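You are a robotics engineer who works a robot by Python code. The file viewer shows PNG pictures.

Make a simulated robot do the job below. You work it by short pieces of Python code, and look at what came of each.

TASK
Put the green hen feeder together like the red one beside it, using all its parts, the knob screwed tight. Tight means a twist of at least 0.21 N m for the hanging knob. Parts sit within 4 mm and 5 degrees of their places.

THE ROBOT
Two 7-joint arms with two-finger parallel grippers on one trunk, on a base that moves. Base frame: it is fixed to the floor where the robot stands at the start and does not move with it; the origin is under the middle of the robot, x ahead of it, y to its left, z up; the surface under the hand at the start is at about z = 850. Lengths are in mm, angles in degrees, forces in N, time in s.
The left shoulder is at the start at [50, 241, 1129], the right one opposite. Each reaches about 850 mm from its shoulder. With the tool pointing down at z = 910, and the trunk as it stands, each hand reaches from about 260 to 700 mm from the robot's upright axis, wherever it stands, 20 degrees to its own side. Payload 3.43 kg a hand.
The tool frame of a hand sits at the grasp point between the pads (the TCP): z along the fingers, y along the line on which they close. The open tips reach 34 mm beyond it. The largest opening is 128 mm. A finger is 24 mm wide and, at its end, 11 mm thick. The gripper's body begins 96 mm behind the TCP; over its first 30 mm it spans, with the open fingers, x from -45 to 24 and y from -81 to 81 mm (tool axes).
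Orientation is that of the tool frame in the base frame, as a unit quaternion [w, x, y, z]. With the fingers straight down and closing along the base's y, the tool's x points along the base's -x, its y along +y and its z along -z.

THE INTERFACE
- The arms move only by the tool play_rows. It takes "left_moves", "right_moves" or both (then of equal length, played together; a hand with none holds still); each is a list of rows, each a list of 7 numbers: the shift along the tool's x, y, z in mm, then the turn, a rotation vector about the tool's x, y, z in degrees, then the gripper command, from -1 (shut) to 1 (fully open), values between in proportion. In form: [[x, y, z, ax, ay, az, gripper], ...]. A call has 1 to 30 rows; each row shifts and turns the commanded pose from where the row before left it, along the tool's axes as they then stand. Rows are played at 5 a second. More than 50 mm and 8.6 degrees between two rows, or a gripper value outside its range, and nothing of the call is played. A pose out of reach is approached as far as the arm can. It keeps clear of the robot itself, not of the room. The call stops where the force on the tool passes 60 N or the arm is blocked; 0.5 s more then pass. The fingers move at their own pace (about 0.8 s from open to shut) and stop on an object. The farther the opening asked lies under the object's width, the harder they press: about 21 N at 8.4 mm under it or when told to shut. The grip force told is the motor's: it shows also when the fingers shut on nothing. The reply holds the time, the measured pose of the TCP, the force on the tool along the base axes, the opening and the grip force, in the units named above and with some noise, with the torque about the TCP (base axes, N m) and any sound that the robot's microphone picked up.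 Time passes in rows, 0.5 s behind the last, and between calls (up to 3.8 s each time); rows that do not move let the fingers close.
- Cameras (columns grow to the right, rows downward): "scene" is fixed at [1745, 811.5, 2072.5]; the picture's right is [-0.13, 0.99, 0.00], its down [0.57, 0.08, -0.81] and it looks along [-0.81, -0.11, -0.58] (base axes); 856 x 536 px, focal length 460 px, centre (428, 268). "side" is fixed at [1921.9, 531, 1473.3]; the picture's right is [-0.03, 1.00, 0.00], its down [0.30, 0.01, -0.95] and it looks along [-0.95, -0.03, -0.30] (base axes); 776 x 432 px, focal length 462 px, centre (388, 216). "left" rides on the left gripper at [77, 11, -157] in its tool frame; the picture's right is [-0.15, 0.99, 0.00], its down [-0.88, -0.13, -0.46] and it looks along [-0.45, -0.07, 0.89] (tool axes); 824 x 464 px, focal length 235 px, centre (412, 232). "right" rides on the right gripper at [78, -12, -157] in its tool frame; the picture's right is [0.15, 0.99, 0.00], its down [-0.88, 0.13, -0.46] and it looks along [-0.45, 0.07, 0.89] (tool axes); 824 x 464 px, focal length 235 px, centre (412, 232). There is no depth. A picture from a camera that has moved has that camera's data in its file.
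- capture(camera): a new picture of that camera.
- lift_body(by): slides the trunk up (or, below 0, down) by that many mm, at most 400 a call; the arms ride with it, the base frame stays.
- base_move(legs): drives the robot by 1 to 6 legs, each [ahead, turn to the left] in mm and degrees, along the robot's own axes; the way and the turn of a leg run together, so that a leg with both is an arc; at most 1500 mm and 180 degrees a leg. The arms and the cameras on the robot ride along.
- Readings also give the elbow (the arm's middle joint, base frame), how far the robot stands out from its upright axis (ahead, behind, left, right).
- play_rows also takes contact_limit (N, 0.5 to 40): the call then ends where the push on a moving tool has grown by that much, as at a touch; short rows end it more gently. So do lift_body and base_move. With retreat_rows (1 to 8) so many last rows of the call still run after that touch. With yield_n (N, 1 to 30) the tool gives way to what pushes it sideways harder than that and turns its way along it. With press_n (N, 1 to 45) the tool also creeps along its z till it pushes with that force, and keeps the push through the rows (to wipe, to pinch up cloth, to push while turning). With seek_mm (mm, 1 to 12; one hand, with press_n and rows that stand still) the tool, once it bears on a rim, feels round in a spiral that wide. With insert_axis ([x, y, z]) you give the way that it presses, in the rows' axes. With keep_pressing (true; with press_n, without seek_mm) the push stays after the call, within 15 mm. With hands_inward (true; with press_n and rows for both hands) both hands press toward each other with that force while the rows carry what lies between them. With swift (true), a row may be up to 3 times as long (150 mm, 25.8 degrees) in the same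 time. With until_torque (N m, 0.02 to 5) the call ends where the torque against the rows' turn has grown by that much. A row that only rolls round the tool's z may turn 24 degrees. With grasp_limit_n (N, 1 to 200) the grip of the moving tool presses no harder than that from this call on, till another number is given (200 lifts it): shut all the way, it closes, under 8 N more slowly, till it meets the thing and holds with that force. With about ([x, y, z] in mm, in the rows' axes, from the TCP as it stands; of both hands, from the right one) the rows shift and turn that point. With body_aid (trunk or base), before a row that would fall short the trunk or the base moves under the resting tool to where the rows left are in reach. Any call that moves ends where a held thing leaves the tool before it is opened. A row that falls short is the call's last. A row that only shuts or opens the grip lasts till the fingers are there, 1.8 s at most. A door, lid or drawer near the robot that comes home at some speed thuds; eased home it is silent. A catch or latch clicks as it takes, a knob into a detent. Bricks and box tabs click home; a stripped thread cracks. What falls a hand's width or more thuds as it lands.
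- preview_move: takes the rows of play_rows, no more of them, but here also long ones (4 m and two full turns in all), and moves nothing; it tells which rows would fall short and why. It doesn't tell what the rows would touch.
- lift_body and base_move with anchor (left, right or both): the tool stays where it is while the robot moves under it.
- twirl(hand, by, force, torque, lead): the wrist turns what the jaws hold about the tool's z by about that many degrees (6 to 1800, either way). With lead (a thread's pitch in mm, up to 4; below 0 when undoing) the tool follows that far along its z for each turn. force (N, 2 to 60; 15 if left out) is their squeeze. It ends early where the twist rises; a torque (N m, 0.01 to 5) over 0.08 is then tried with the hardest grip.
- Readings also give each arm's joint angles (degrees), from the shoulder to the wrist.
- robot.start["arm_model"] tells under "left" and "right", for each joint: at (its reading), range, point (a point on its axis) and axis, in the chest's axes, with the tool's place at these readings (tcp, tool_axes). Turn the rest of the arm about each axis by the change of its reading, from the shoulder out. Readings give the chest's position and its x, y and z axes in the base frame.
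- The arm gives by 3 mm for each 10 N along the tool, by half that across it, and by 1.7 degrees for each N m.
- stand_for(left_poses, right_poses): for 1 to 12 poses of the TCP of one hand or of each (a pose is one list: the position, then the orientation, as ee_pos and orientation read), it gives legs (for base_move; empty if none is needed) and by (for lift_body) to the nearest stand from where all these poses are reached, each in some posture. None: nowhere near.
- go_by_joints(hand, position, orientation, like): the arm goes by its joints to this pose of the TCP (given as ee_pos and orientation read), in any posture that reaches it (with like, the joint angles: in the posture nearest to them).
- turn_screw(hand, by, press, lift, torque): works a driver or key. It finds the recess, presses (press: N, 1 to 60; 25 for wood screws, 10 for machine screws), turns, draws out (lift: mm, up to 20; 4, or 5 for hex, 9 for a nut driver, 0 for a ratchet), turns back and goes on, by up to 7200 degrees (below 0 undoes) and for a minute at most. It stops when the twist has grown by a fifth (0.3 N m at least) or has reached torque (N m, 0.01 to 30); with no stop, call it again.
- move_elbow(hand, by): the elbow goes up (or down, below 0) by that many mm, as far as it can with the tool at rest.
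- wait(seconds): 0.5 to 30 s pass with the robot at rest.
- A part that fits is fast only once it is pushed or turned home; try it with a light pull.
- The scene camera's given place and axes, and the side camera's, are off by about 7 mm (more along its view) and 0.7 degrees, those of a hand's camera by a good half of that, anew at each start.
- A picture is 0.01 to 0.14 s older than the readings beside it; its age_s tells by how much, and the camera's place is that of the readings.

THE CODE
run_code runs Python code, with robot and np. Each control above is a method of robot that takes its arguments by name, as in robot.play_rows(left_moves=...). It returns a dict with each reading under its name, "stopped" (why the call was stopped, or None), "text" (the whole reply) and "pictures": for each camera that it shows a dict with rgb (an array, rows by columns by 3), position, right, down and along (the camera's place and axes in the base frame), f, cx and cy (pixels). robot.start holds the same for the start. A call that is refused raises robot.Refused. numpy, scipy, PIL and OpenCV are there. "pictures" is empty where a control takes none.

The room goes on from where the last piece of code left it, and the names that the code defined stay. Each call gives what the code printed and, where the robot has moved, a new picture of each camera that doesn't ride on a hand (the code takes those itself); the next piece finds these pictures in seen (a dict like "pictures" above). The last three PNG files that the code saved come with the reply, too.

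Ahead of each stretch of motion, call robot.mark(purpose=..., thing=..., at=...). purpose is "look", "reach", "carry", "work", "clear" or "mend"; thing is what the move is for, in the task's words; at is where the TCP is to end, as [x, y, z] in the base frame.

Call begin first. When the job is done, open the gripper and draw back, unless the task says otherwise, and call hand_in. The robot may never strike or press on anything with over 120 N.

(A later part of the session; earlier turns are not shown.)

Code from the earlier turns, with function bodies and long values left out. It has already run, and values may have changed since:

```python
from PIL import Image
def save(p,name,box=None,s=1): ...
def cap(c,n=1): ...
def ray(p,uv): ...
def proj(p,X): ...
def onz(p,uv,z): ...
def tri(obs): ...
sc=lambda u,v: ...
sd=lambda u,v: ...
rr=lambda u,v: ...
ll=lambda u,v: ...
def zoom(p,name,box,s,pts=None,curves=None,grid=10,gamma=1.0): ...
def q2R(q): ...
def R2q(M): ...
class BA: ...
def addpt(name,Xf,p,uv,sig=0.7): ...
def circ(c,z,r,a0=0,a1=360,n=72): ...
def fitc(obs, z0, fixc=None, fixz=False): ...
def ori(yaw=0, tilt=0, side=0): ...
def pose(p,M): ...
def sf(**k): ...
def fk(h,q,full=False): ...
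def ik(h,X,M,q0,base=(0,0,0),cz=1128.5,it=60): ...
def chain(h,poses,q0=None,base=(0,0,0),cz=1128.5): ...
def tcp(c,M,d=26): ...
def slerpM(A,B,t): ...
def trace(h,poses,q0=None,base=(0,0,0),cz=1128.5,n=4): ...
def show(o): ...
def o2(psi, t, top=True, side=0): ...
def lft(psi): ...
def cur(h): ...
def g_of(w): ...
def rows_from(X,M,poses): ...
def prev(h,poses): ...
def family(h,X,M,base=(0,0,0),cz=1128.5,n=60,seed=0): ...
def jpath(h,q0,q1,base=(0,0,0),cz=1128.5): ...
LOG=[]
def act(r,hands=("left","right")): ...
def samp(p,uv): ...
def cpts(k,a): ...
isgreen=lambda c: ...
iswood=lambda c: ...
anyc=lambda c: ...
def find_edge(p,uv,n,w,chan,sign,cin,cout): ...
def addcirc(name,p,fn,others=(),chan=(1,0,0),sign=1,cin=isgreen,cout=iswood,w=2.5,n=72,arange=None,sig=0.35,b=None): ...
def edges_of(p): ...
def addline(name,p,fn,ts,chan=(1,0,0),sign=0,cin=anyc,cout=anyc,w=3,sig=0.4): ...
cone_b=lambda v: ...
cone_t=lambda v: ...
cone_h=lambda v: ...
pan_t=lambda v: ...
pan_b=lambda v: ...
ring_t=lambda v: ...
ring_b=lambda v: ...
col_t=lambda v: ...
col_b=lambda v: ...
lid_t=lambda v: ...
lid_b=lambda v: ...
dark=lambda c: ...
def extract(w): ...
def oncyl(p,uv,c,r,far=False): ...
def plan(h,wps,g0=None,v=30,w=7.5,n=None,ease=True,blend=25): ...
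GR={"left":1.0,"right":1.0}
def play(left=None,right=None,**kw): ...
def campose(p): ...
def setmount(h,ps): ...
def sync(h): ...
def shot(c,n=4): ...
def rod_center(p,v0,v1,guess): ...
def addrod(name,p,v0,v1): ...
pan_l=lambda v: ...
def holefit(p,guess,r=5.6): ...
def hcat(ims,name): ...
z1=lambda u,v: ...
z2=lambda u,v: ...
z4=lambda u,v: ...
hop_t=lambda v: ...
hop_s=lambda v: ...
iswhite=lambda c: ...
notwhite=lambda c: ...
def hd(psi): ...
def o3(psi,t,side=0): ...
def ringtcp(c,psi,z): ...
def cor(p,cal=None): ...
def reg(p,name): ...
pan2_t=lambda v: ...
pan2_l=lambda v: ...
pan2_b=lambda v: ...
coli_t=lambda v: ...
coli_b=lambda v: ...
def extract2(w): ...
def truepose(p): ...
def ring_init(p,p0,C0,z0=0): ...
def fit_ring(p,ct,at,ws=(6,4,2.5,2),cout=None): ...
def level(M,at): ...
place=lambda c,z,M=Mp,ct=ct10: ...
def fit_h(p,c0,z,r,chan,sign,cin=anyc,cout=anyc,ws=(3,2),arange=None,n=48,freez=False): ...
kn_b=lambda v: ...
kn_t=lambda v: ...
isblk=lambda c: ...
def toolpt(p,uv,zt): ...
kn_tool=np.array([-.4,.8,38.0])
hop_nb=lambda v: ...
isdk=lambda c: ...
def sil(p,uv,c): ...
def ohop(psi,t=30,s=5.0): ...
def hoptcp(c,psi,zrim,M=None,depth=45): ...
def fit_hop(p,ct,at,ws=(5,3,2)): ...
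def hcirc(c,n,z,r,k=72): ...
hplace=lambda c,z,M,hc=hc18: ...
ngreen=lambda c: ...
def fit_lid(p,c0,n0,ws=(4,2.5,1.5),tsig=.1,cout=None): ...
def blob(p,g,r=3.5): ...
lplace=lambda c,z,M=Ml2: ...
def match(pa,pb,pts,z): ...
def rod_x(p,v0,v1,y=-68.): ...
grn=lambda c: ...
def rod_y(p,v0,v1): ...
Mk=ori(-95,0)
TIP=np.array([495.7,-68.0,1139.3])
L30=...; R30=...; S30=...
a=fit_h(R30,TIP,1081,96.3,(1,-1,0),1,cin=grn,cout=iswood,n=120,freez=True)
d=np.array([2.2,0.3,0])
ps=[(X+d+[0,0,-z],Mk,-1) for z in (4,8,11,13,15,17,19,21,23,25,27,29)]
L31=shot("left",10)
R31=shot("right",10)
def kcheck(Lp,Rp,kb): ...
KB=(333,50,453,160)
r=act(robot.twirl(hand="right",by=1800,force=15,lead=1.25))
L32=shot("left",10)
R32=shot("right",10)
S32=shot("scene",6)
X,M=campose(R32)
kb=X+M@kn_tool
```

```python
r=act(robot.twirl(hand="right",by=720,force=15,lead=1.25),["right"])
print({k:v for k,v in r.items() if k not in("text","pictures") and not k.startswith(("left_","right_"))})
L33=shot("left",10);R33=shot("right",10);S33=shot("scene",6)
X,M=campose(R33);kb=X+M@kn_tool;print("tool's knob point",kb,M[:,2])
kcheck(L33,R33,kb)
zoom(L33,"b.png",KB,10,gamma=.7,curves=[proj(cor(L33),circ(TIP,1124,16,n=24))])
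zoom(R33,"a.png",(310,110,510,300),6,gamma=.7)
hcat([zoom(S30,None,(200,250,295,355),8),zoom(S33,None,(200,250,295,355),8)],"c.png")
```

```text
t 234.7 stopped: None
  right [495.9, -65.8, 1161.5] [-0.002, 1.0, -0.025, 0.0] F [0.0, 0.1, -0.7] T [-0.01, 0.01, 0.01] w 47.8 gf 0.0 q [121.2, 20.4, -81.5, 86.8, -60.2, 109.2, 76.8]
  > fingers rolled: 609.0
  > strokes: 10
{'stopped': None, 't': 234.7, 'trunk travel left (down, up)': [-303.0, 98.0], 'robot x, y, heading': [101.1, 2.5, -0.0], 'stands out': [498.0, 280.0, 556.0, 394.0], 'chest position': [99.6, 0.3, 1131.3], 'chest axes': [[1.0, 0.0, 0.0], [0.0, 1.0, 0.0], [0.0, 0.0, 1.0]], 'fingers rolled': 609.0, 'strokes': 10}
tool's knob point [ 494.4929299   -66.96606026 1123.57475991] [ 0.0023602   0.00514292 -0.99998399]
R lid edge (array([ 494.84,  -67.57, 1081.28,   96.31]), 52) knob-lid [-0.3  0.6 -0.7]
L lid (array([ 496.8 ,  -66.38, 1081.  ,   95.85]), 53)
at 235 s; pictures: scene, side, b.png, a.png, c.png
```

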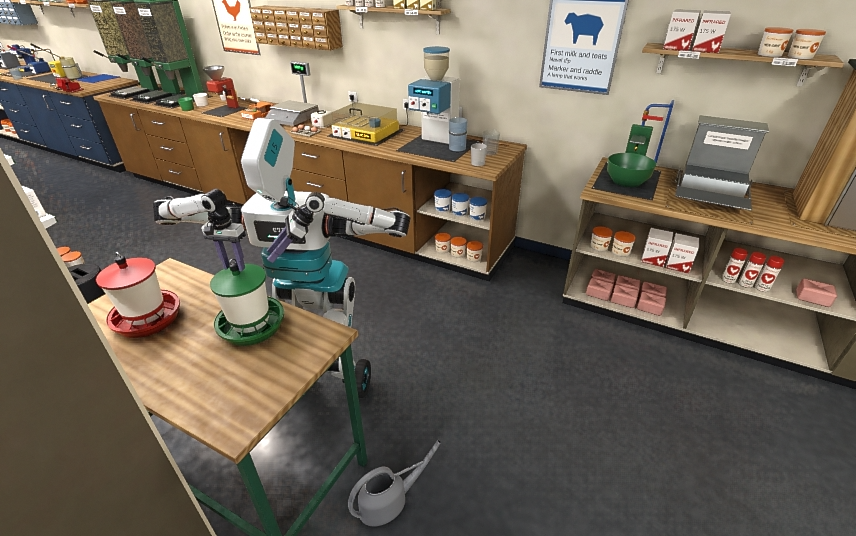

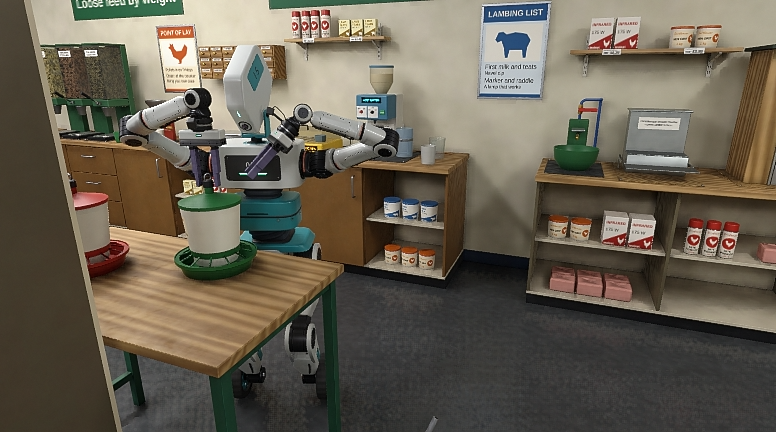

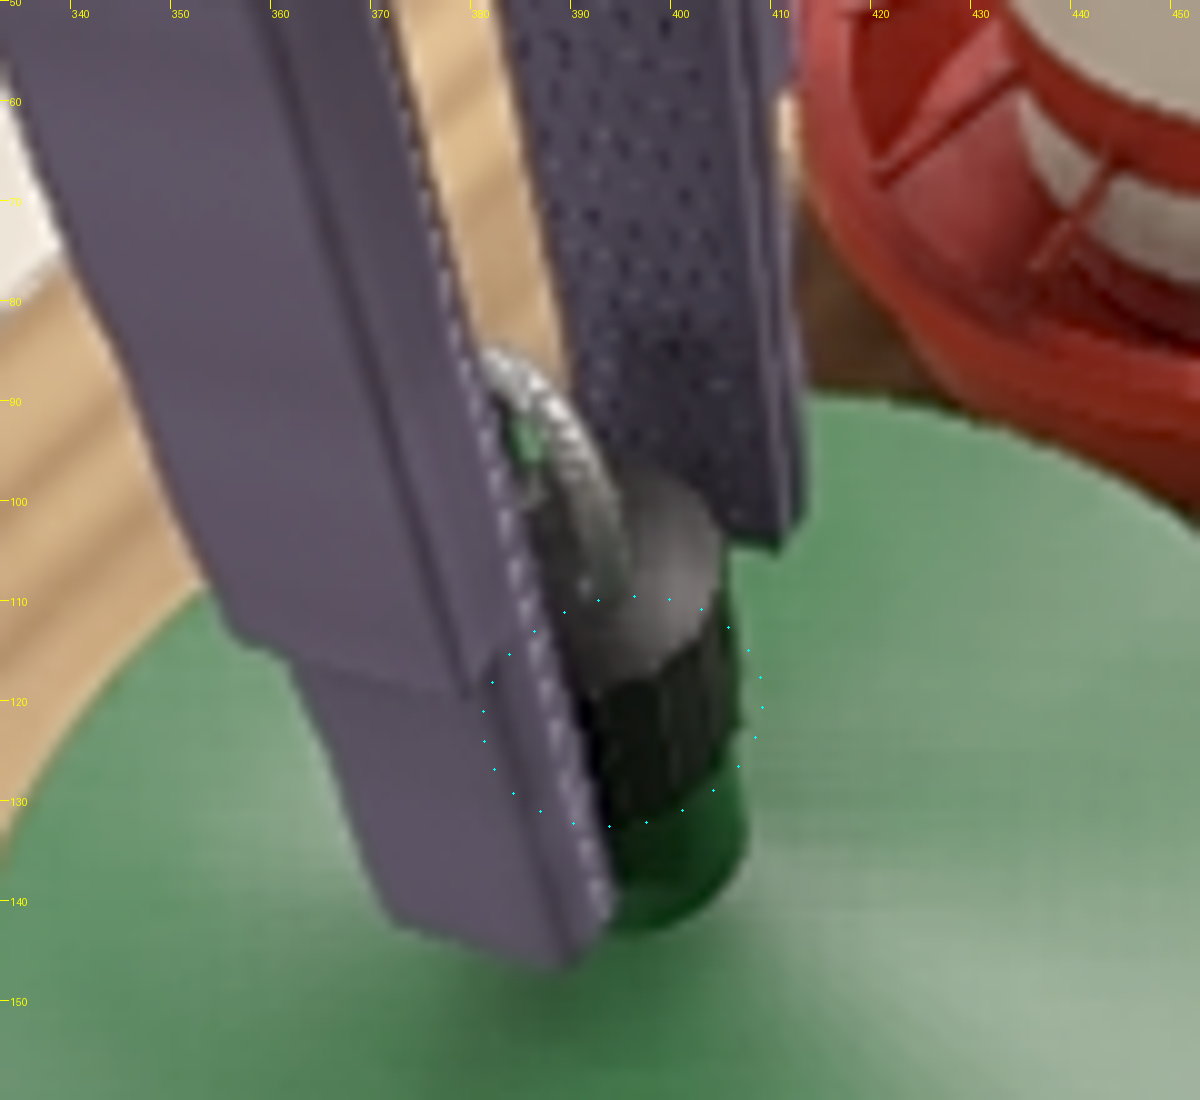

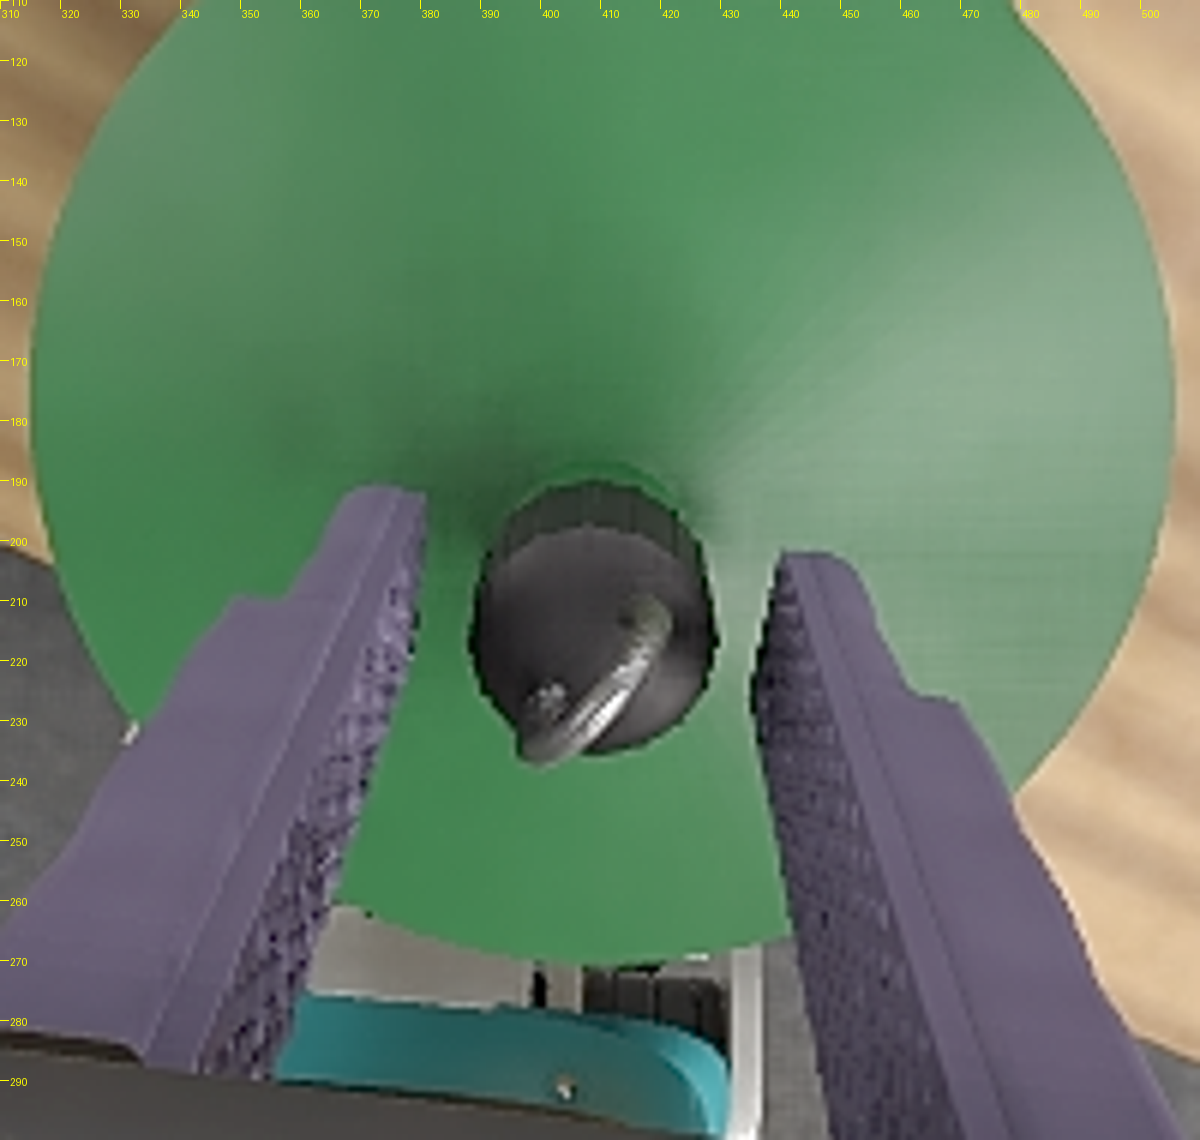

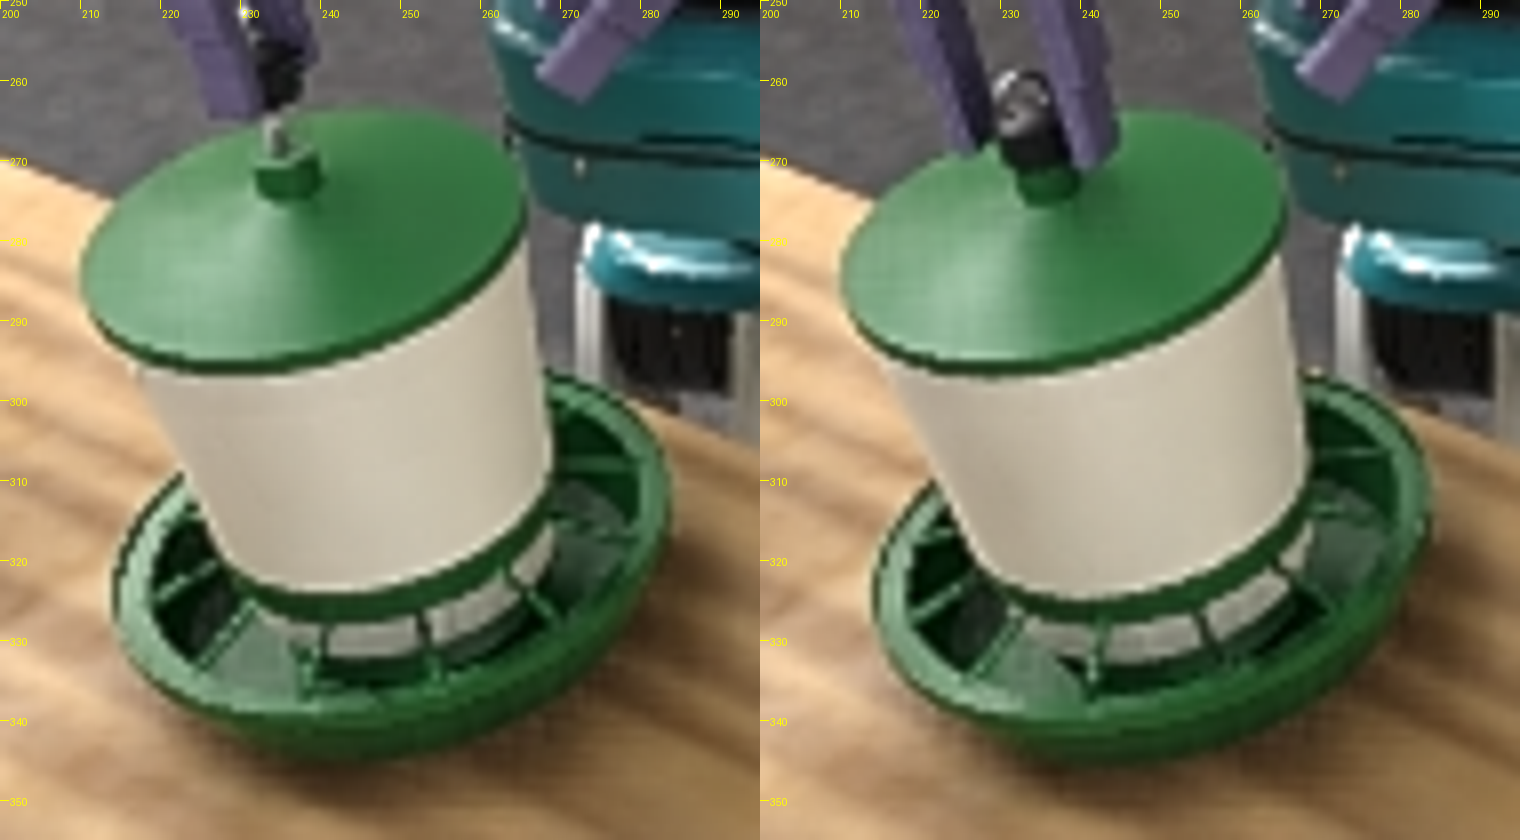

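```python
import inspect
GR["right"]=g_of(48)
S34=shot("scene",6);D34=shot("side",6);L34=shot("left",4);R34=shot("right",4)
c=proj(S34,np.array([495.7,-67.6,980]));print(c)
c=np.array(c).ravel()
box=(int(c[0]-80),int(c[1]-80),int(c[0]+80),int(c[1]+80))
hcat([zoom(S30,None,box,4.5,grid=0),zoom(S34,None,box,4.5,grid=0)],"a.png")
Image.fromarray(L34["rgb"]).resize((1648,928),Image.BICUBIC).save("b.png")
Image.fromarray(D34["rgb"]).resize((1552,864),Image.BICUBIC).save("c.png")
print(cur("left"),cur("right"))
```

```text
[240.42894822 296.08155751]
(array([ 430.66968351,   66.91203598, 1171.71518477]), array([[ 0.30303479, -0.90529536,  0.29767471],
       [-0.63802301, -0.42475659, -0.64226823],
       [ 0.70788174,  0.0047063 , -0.70631529]])) (array([ 494.84369049,  -66.38304403, 1161.57919464]), array([[ 0.99868472, -0.05121781,  0.0023602 ],
       [-0.05122939, -0.99867367,  0.00514292],
       [ 0.00209366, -0.00525707, -0.99998399]]))
at 235 s; pictures: a.png, b.png, c.png
```

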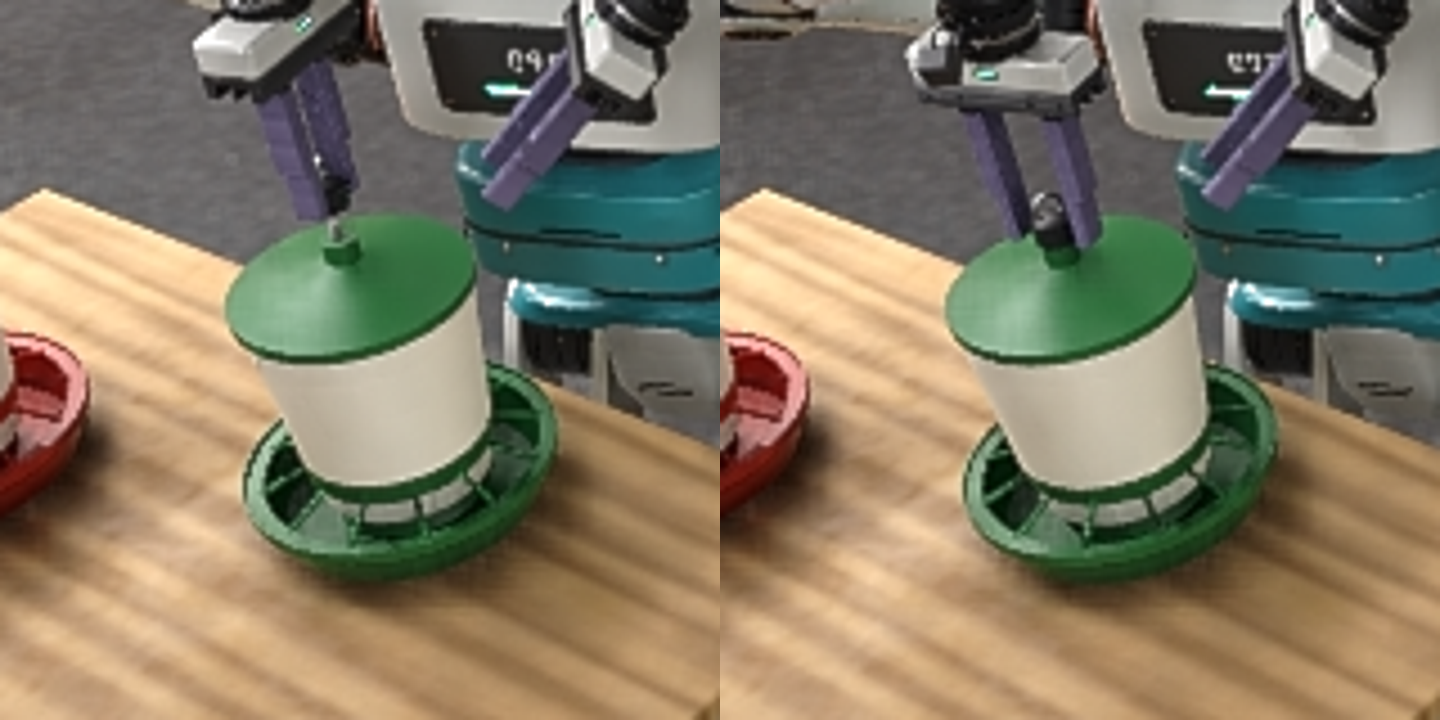

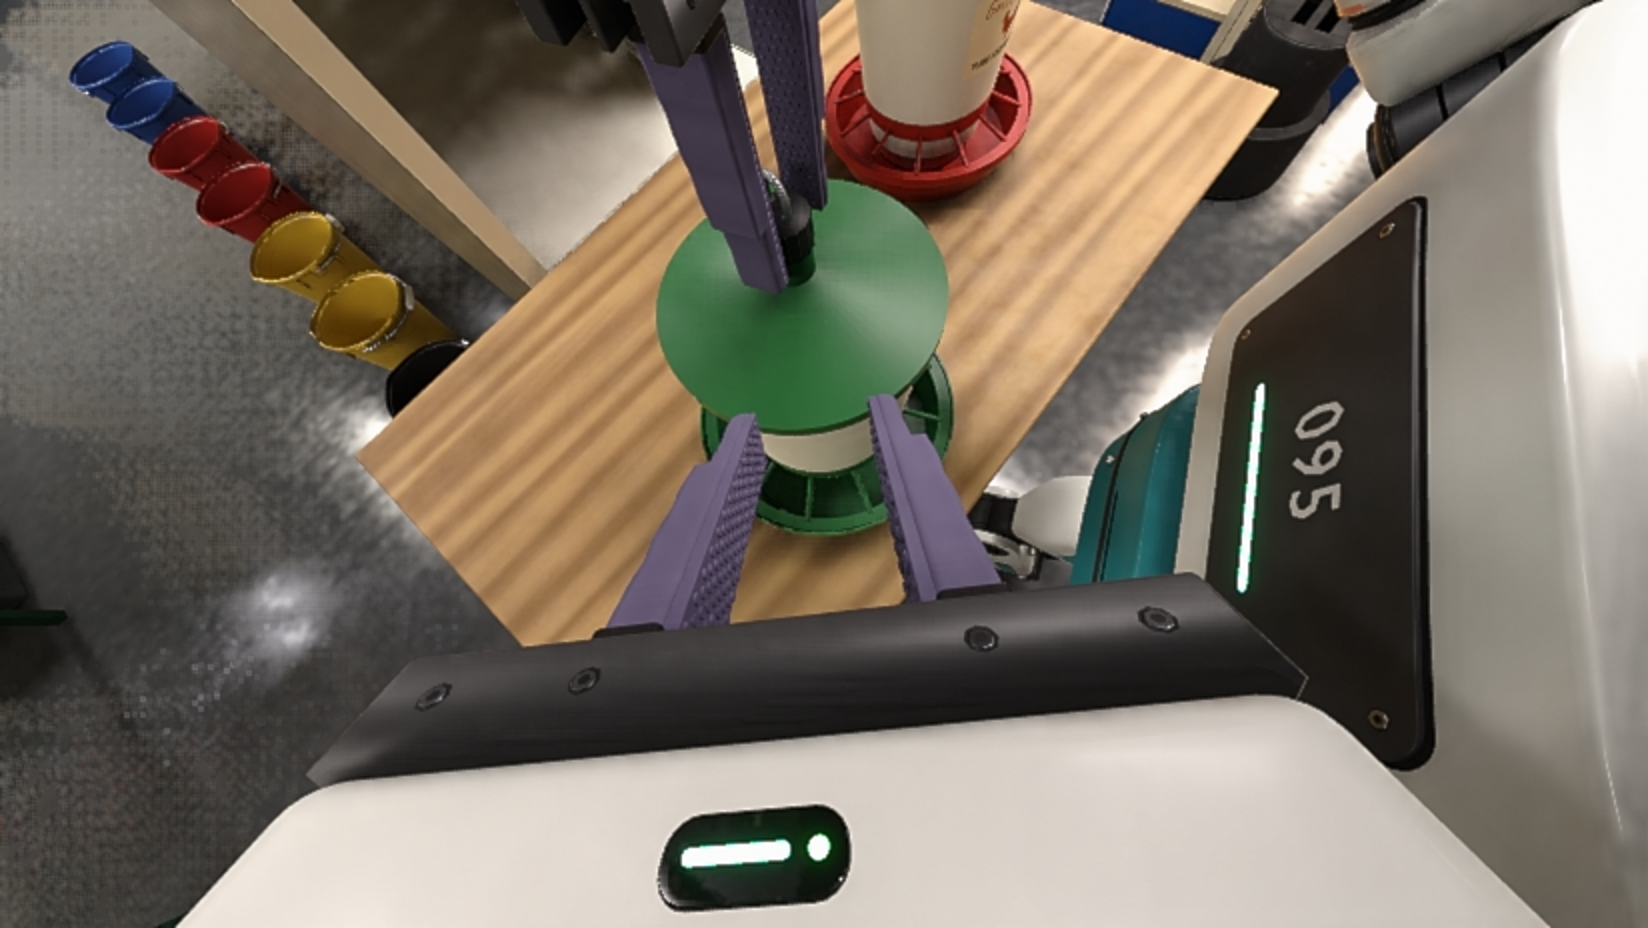

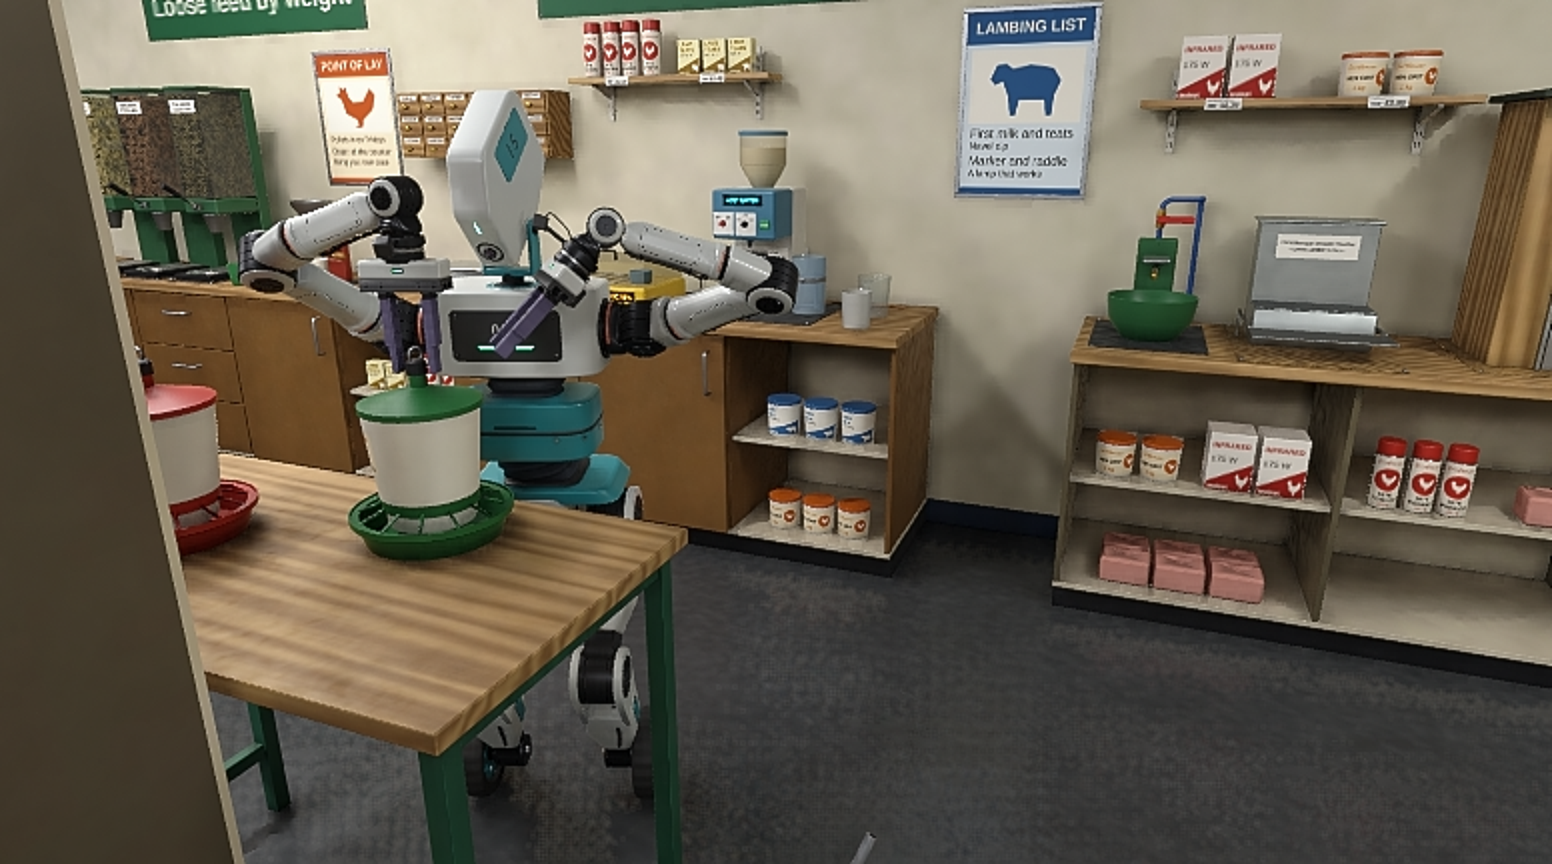

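```python
names=[k for k in globals() if len(k)<=4 and k[0] in "LRSD" and k[1:].isdigit()]
print(sorted(names))
for k in ("L30","L31","L32","L33","L34"):
    if k in globals(): print(k,globals()[k].get("X"))
ks=[k for k in ("L30","L31","L32","L34") if k in globals()]
hcat([zoom(globals()[k],None,(320,80,490,280),3.2,grid=0,gamma=0.7) for k in ks[-3:]],"a.png")
Image.fromarray(R34["rgb"]).resize((1648,928),Image.BICUBIC).save("b.png")
for l in LOG[-3:]: print(l["text"]);print('--')
```

```text
['D1', 'D10', 'D19', 'D20', 'D21', 'D27', 'D28', 'D29', 'D30', 'D34', 'D4', 'D5', 'L1', 'L11', 'L12', 'L13', 'L16', 'L17', 'L18', 'L19', 'L2', 'L20', 'L21', 'L22', 'L23', 'L24', 'L25', 'L26', 'L27', 'L28', 'L29', 'L3', 'L30', 'L31', 'L32', 'L33', 'L34', 'L7', 'L8', 'R1', 'R10', 'R11', 'R12', 'R13', 'R14', 'R15', 'R16', 'R2', 'R20', 'R21', 'R22', 'R27', 'R28', 'R29', 'R3', 'R30', 'R31', 'R32', 'R33', 'R34', 'R4', 'R5', 'R6', 'R7', 'R8', 'R9', 'S1', 'S10', 'S16', 'S19', 'S20', 'S21', 'S27', 'S28', 'S29', 'S30', 'S32', 'S33', 'S34', 'S4', 'S5']
L30 [ 430.71237996   67.22727733 1171.72005368]
L31 [ 430.65876329   67.01920524 1171.61086969]
L32 [ 430.77755847   66.91476507 1171.71610463]
L33 [ 430.66968351   66.91203598 1171.71518477]
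L34 [ 430.66968351   66.91203598 1171.71518477]
t: 97.0
left_ee_pos: [429.1, 67.3, 1174.1]
left_orientation: [0.209, 0.78, -0.496, 0.32]
left_contact_force: [0.7, -0.2, -0.7]
left_torque: [0.02, 0.01, 0.01]
left_grip_width: 46.3
left_finger_force: 0.1
left_joint angles: [124.1, 58.2, -78.2, 129.6, -59.8, 63.9, 16.2]
left_elbow: [294.9, 492.6, 1236.9]
right_ee_pos: [495.9, -66.3, 1167.1]
right_orientation: [0.0, 0.738, 0.675, 0.001]
right_contact_force: [0.1, -0.2, 0.4]
right_torque: [-0.02, 0.01, 0.0]
right_grip_width: 30.7
right_finger_force: 20.4
right_joint angles: [130.1, 20.7, -92.9, 86.1, -52.7, 103.1, -16.0]
right_elbow: [377.9, -333.3, 1322.7]
right joints allow a turn about the tool's z of: [220.0, -160.0]
trunk travel left (down, up): [-303.0, 98.0]
robot x, y, heading: [101.2, 2.5, -0.0]
stands out: [464.0, 280.0, 556.0, 392.0]
chest position: [98.8, 1.1, 1131.2]
chest axes: [[1.0, 0.0, 0.0], [0.0, 1.0, 0.0], [0.0, 0.0, 1.0]]
stopped in row 11 (right hand): the force on the tool changed by as much as was asked; the commanded pose now lies on the row's line, as far along as the tool got
--
t: 158.6
left_ee_pos: [429.1, 67.3, 1174.2]
left_orientation: [0.209, 0.78, -0.496, 0.32]
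left_contact_force: [-0.1, 0.7, 0.0]
left_mean force: [-0.09, 0.03, 0.09]
left_torque: [0.02, 0.03, -0.02]
left_grip_width: 46.3
left_finger_force: 0.0
left_joint angles: [124.2, 58.2, -78.2, 129.6, -59.8, 63.9, 16.2]
left_elbow: [294.9, 492.6, 1236.9]
right_ee_pos: [496.1, -67.3, 1164.4]
right_orientation: [0.003, -0.535, 0.845, 0.005]
right_contact_force: [-0.4, 0.4, 1.0]
right_mean force: [-0.03, -0.06, -0.17]
right_torque: [0.02, 0.03, 0.03]
right_grip_width: 47.8
right_finger_force: 0.1
right_joint angles: [146.7, 16.9, -116.6, 86.9, -36.6, 90.3, 172.3]
right_elbow: [322.0, -316.1, 1379.9]
trunk travel left (down, up): [-303.0, 98.0]
robot x, y, heading: [101.1, 2.5, -0.0]
stands out: [465.0, 280.0, 556.0, 384.0]
chest position: [98.9, 1.1, 1131.1]
chest axes: [[1.0, 0.0, 0.0], [0.0, 1.0, 0.0], [0.0, 0.0, 1.0]]
fingers rolled: 1100.0
strokes: 7
--
t: 234.7
left_ee_pos: [429.1, 67.3, 1174.2]
left_orientation: [0.209, 0.78, -0.496, 0.32]
left_contact_force: [-0.4, 0.7, 0.2]
left_mean force: [-0.02, 0.12, -0.05]
left_torque: [0.02, 0.0, 0.02]
left_grip_width: 46.3
left_finger_force: 0.1
left_joint angles: [124.3, 58.1, -78.1, 129.4, -59.7, 64.1, 16.1]
left_elbow: [298.3, 496.1, 1237.1]
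right_ee_pos: [495.9, -65.8, 1161.5]
right_orientation: [-0.002, 1.0, -0.025, 0.0]
right_contact_force: [0.0, 0.1, -0.7]
right_mean force: [-0.15, -0.42, 0.49]
right_torque: [-0.01, 0.01, 0.01]
right_grip_width: 47.8
right_finger_force: 0.0
right_joint angles: [121.2, 20.4, -81.5, 86.8, -60.2, 109.2, 76.8]
right_elbow: [401.4, -331.1, 1286.6]
trunk travel left (down, up): [-303.0, 98.0]
robot x, y, heading: [101.1, 2.5, -0.0]
stands out: [498.0, 280.0, 556.0, 394.0]
chest position: [99.6, 0.3, 1131.3]
chest axes: [[1.0, 0.0, 0.0], [0.0, 1.0, 0.0], [0.0, 0.0, 1.0]]
fingers rolled: 609.0
strokes: 10
--
at 235 s; pictures: a.png, b.png
```

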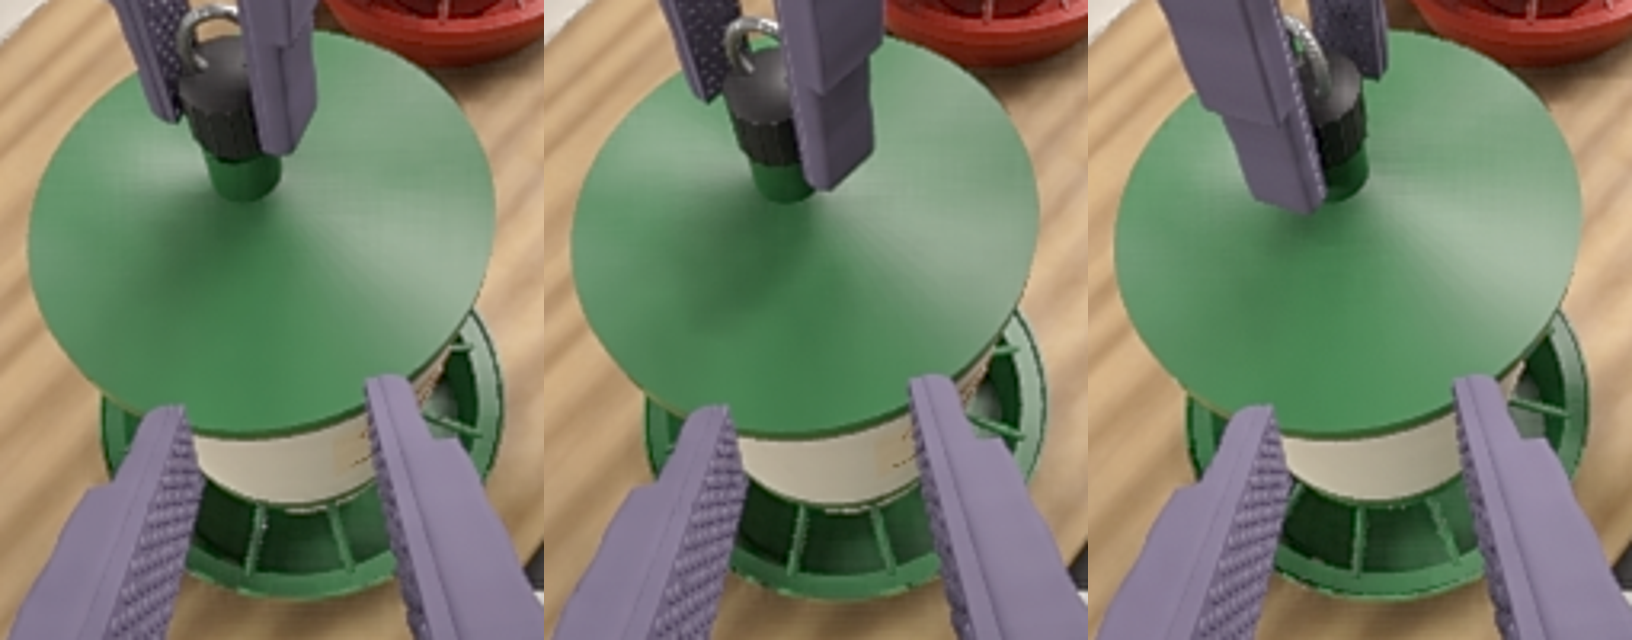

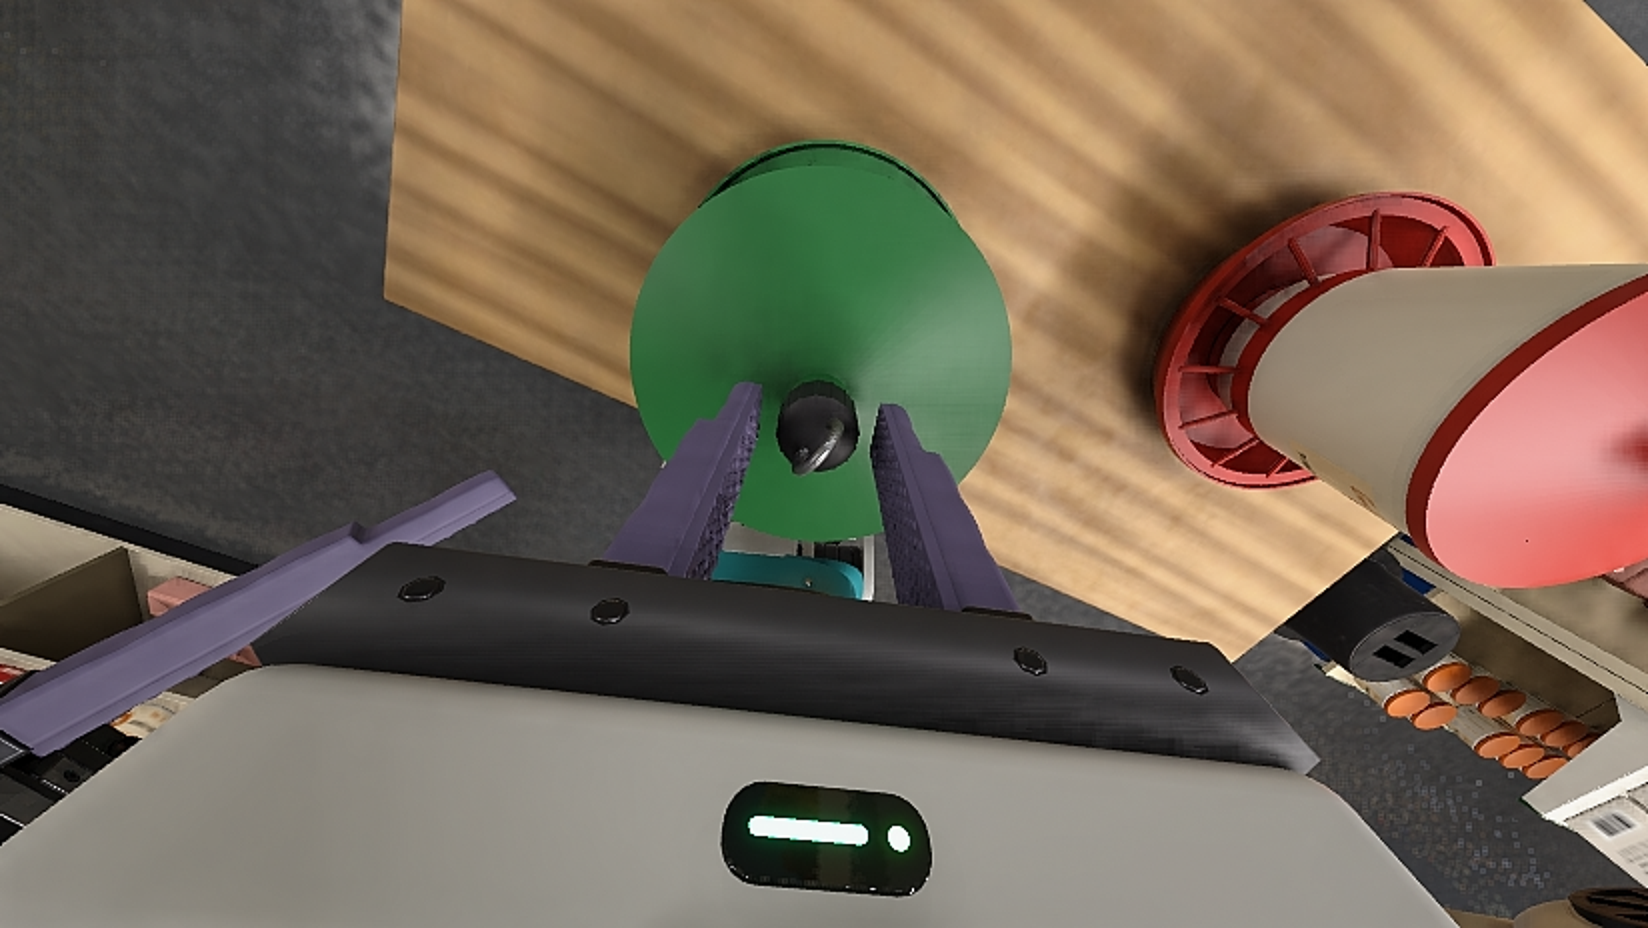

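```python
hcat([zoom(globals()[k],None,(370,195,480,275),7,grid=0,gamma=0.6) for k in ("L32","L34")],"a.png")
c=np.array(proj(S34,np.array([495.7,-67.6,900]))).ravel()
box=(int(c[0]-42),int(c[1]-35),int(c[0]+42),int(c[1]+32))
hcat([zoom(globals()[k],None,box,9,grid=0,gamma=0.7) for k in ("S32","S34")],"b.png")
c=np.array(proj(D34,np.array([495.7,-67.6,900]))).ravel()
box=(int(c[0]-46),int(c[1]-35),int(c[0]+46),int(c[1]+28))
hcat([zoom(globals()[k],None,box,8.5,grid=0,gamma=0.7) for k in ("D30","D34")],"c.png")
```

```text
at 235 s; pictures: a.png, b.png, c.png
```

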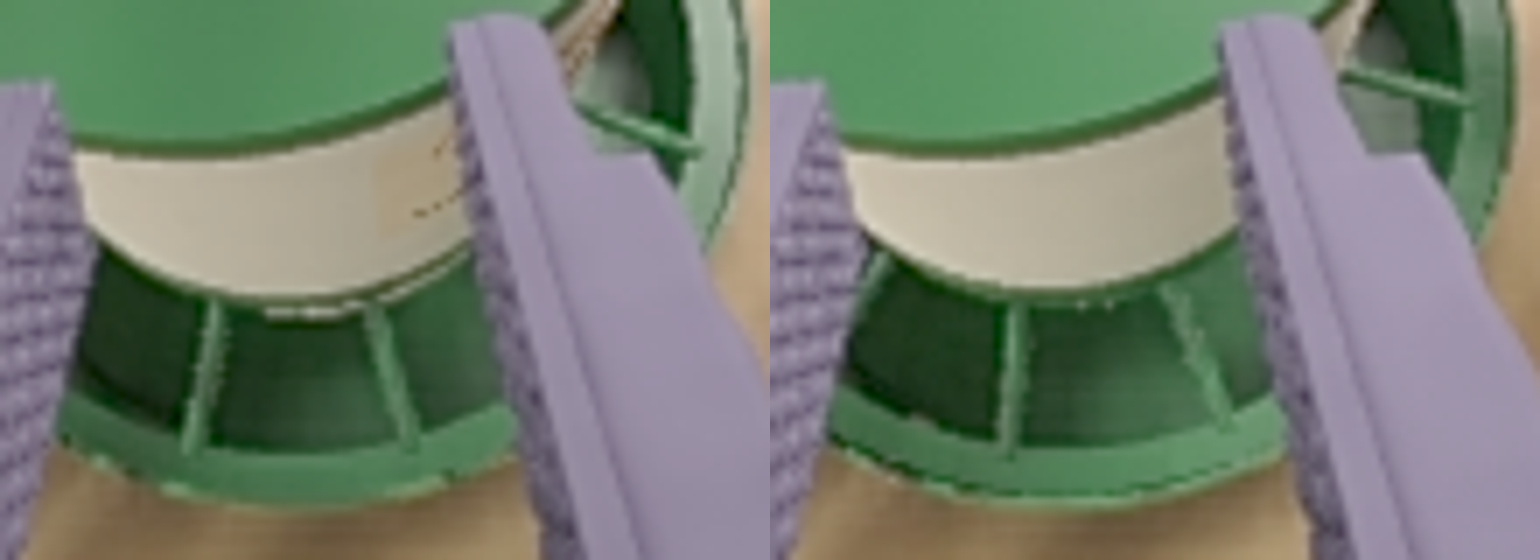

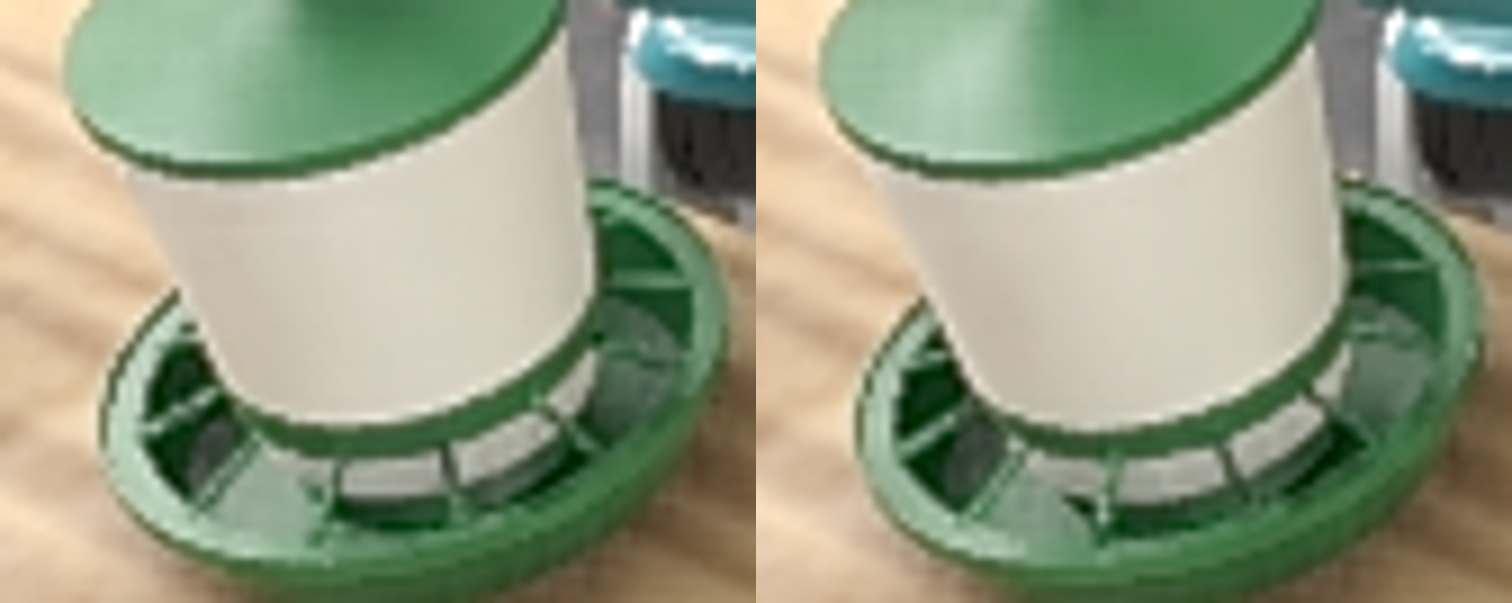

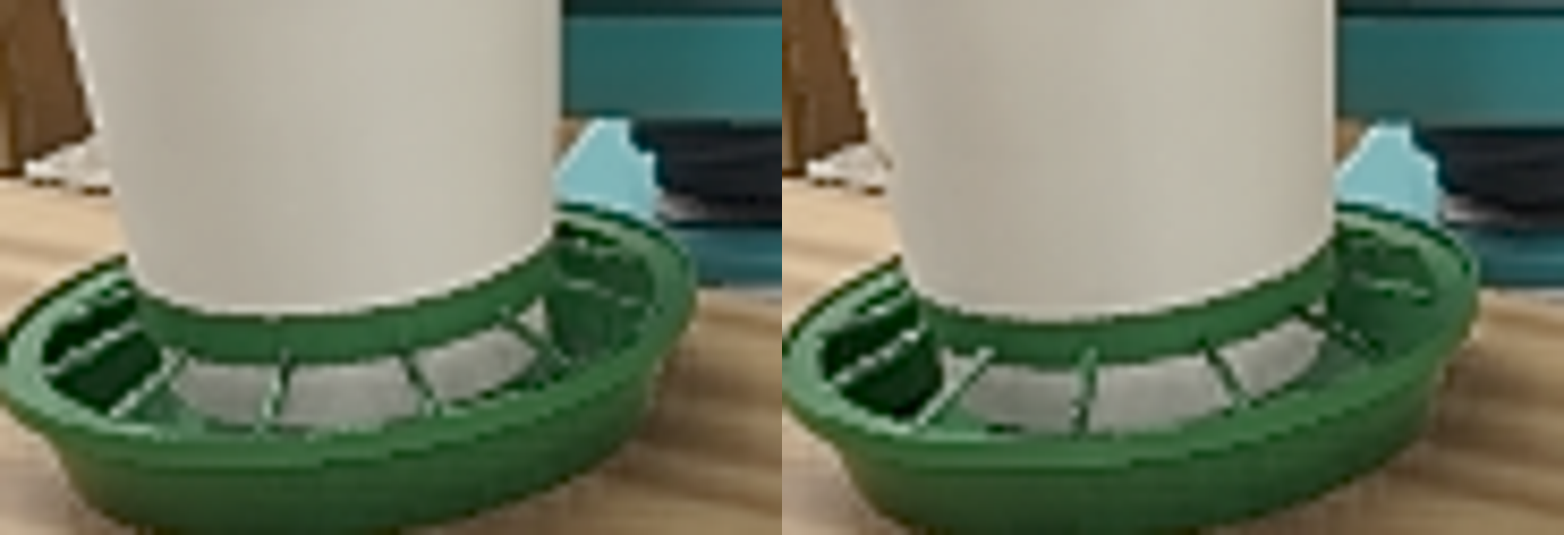

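```python
C=np.array([495.7,-67.6])
# label edge before the twirl
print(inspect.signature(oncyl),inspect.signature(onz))
for uv in [(370+377/7,195+175/7),(370+380/7,195+232/7)]:
    for r in (82,86):
        P=np.array(oncyl(L32,uv,C,r)).ravel();print("label edge",r,P.round(0),np.degrees(np.arctan2(P[1]-C[1],P[0]-C[0])).round(1))
# spokes' outer ends
for p,uvs in ((L32,[(193,452),(412,447),(695,155)]),(L34,[(1008-770,450),(1228-770,425),(1470-770,104)])):
    out=[]
    for u,v in uvs:
        P=np.array(onz(p,(370+u/7,195+v/7),897)).ravel();out.append((np.degrees(np.arctan2(P[1]-C[1],P[0]-C[0])).round(1),np.linalg.norm(P[:2]-C).round(1)))
    print(out)
ims=[]
for k in ("D30","D34"):
    p=globals()[k];c=np.array(proj(p,np.array([495.7,-67.6,1000]))).ravel()
    ims.append(zoom(p,None,(int(c[0]-36),int(c[1]-25),int(c[0]-6),int(c[1]+30)),13,grid=0))
for k in ("S32","S34"):
    p=globals()[k];c=np.array(proj(p,np.array([495.7,-67.6,1000]))).ravel()
    ims.append(zoom(p,None,(int(c[0]-36),int(c[1]-20),int(c[0]-6),int(c[1]+35)),13,grid=0))
hcat(ims,"a.png")
for p in (D34,S34): print(np.degrees(np.arctan2(p["position"][1]-C[1],p["position"][0]-C[0])))
g=g_of(48)
r=robot.preview_move(right_moves=[[0,0,0,0,0,-20,g]]*3+[[0,0,0,0,0,20,g]]*8);print(r["text"])
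r=robot.preview_move(right_moves=[[0,0,0,0,0,20,g]]*8);print(r["text"])
```

```text
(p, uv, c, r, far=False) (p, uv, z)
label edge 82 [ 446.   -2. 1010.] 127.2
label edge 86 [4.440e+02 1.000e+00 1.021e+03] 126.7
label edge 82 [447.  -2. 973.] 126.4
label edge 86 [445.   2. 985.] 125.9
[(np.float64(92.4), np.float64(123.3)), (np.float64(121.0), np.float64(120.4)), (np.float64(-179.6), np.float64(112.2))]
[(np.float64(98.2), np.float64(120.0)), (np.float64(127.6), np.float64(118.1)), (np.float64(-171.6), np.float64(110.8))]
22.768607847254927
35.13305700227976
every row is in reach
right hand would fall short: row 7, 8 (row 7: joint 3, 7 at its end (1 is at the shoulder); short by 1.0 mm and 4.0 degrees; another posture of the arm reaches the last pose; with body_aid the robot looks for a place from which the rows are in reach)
at 235 s; pictures: scene, side, a.png
```

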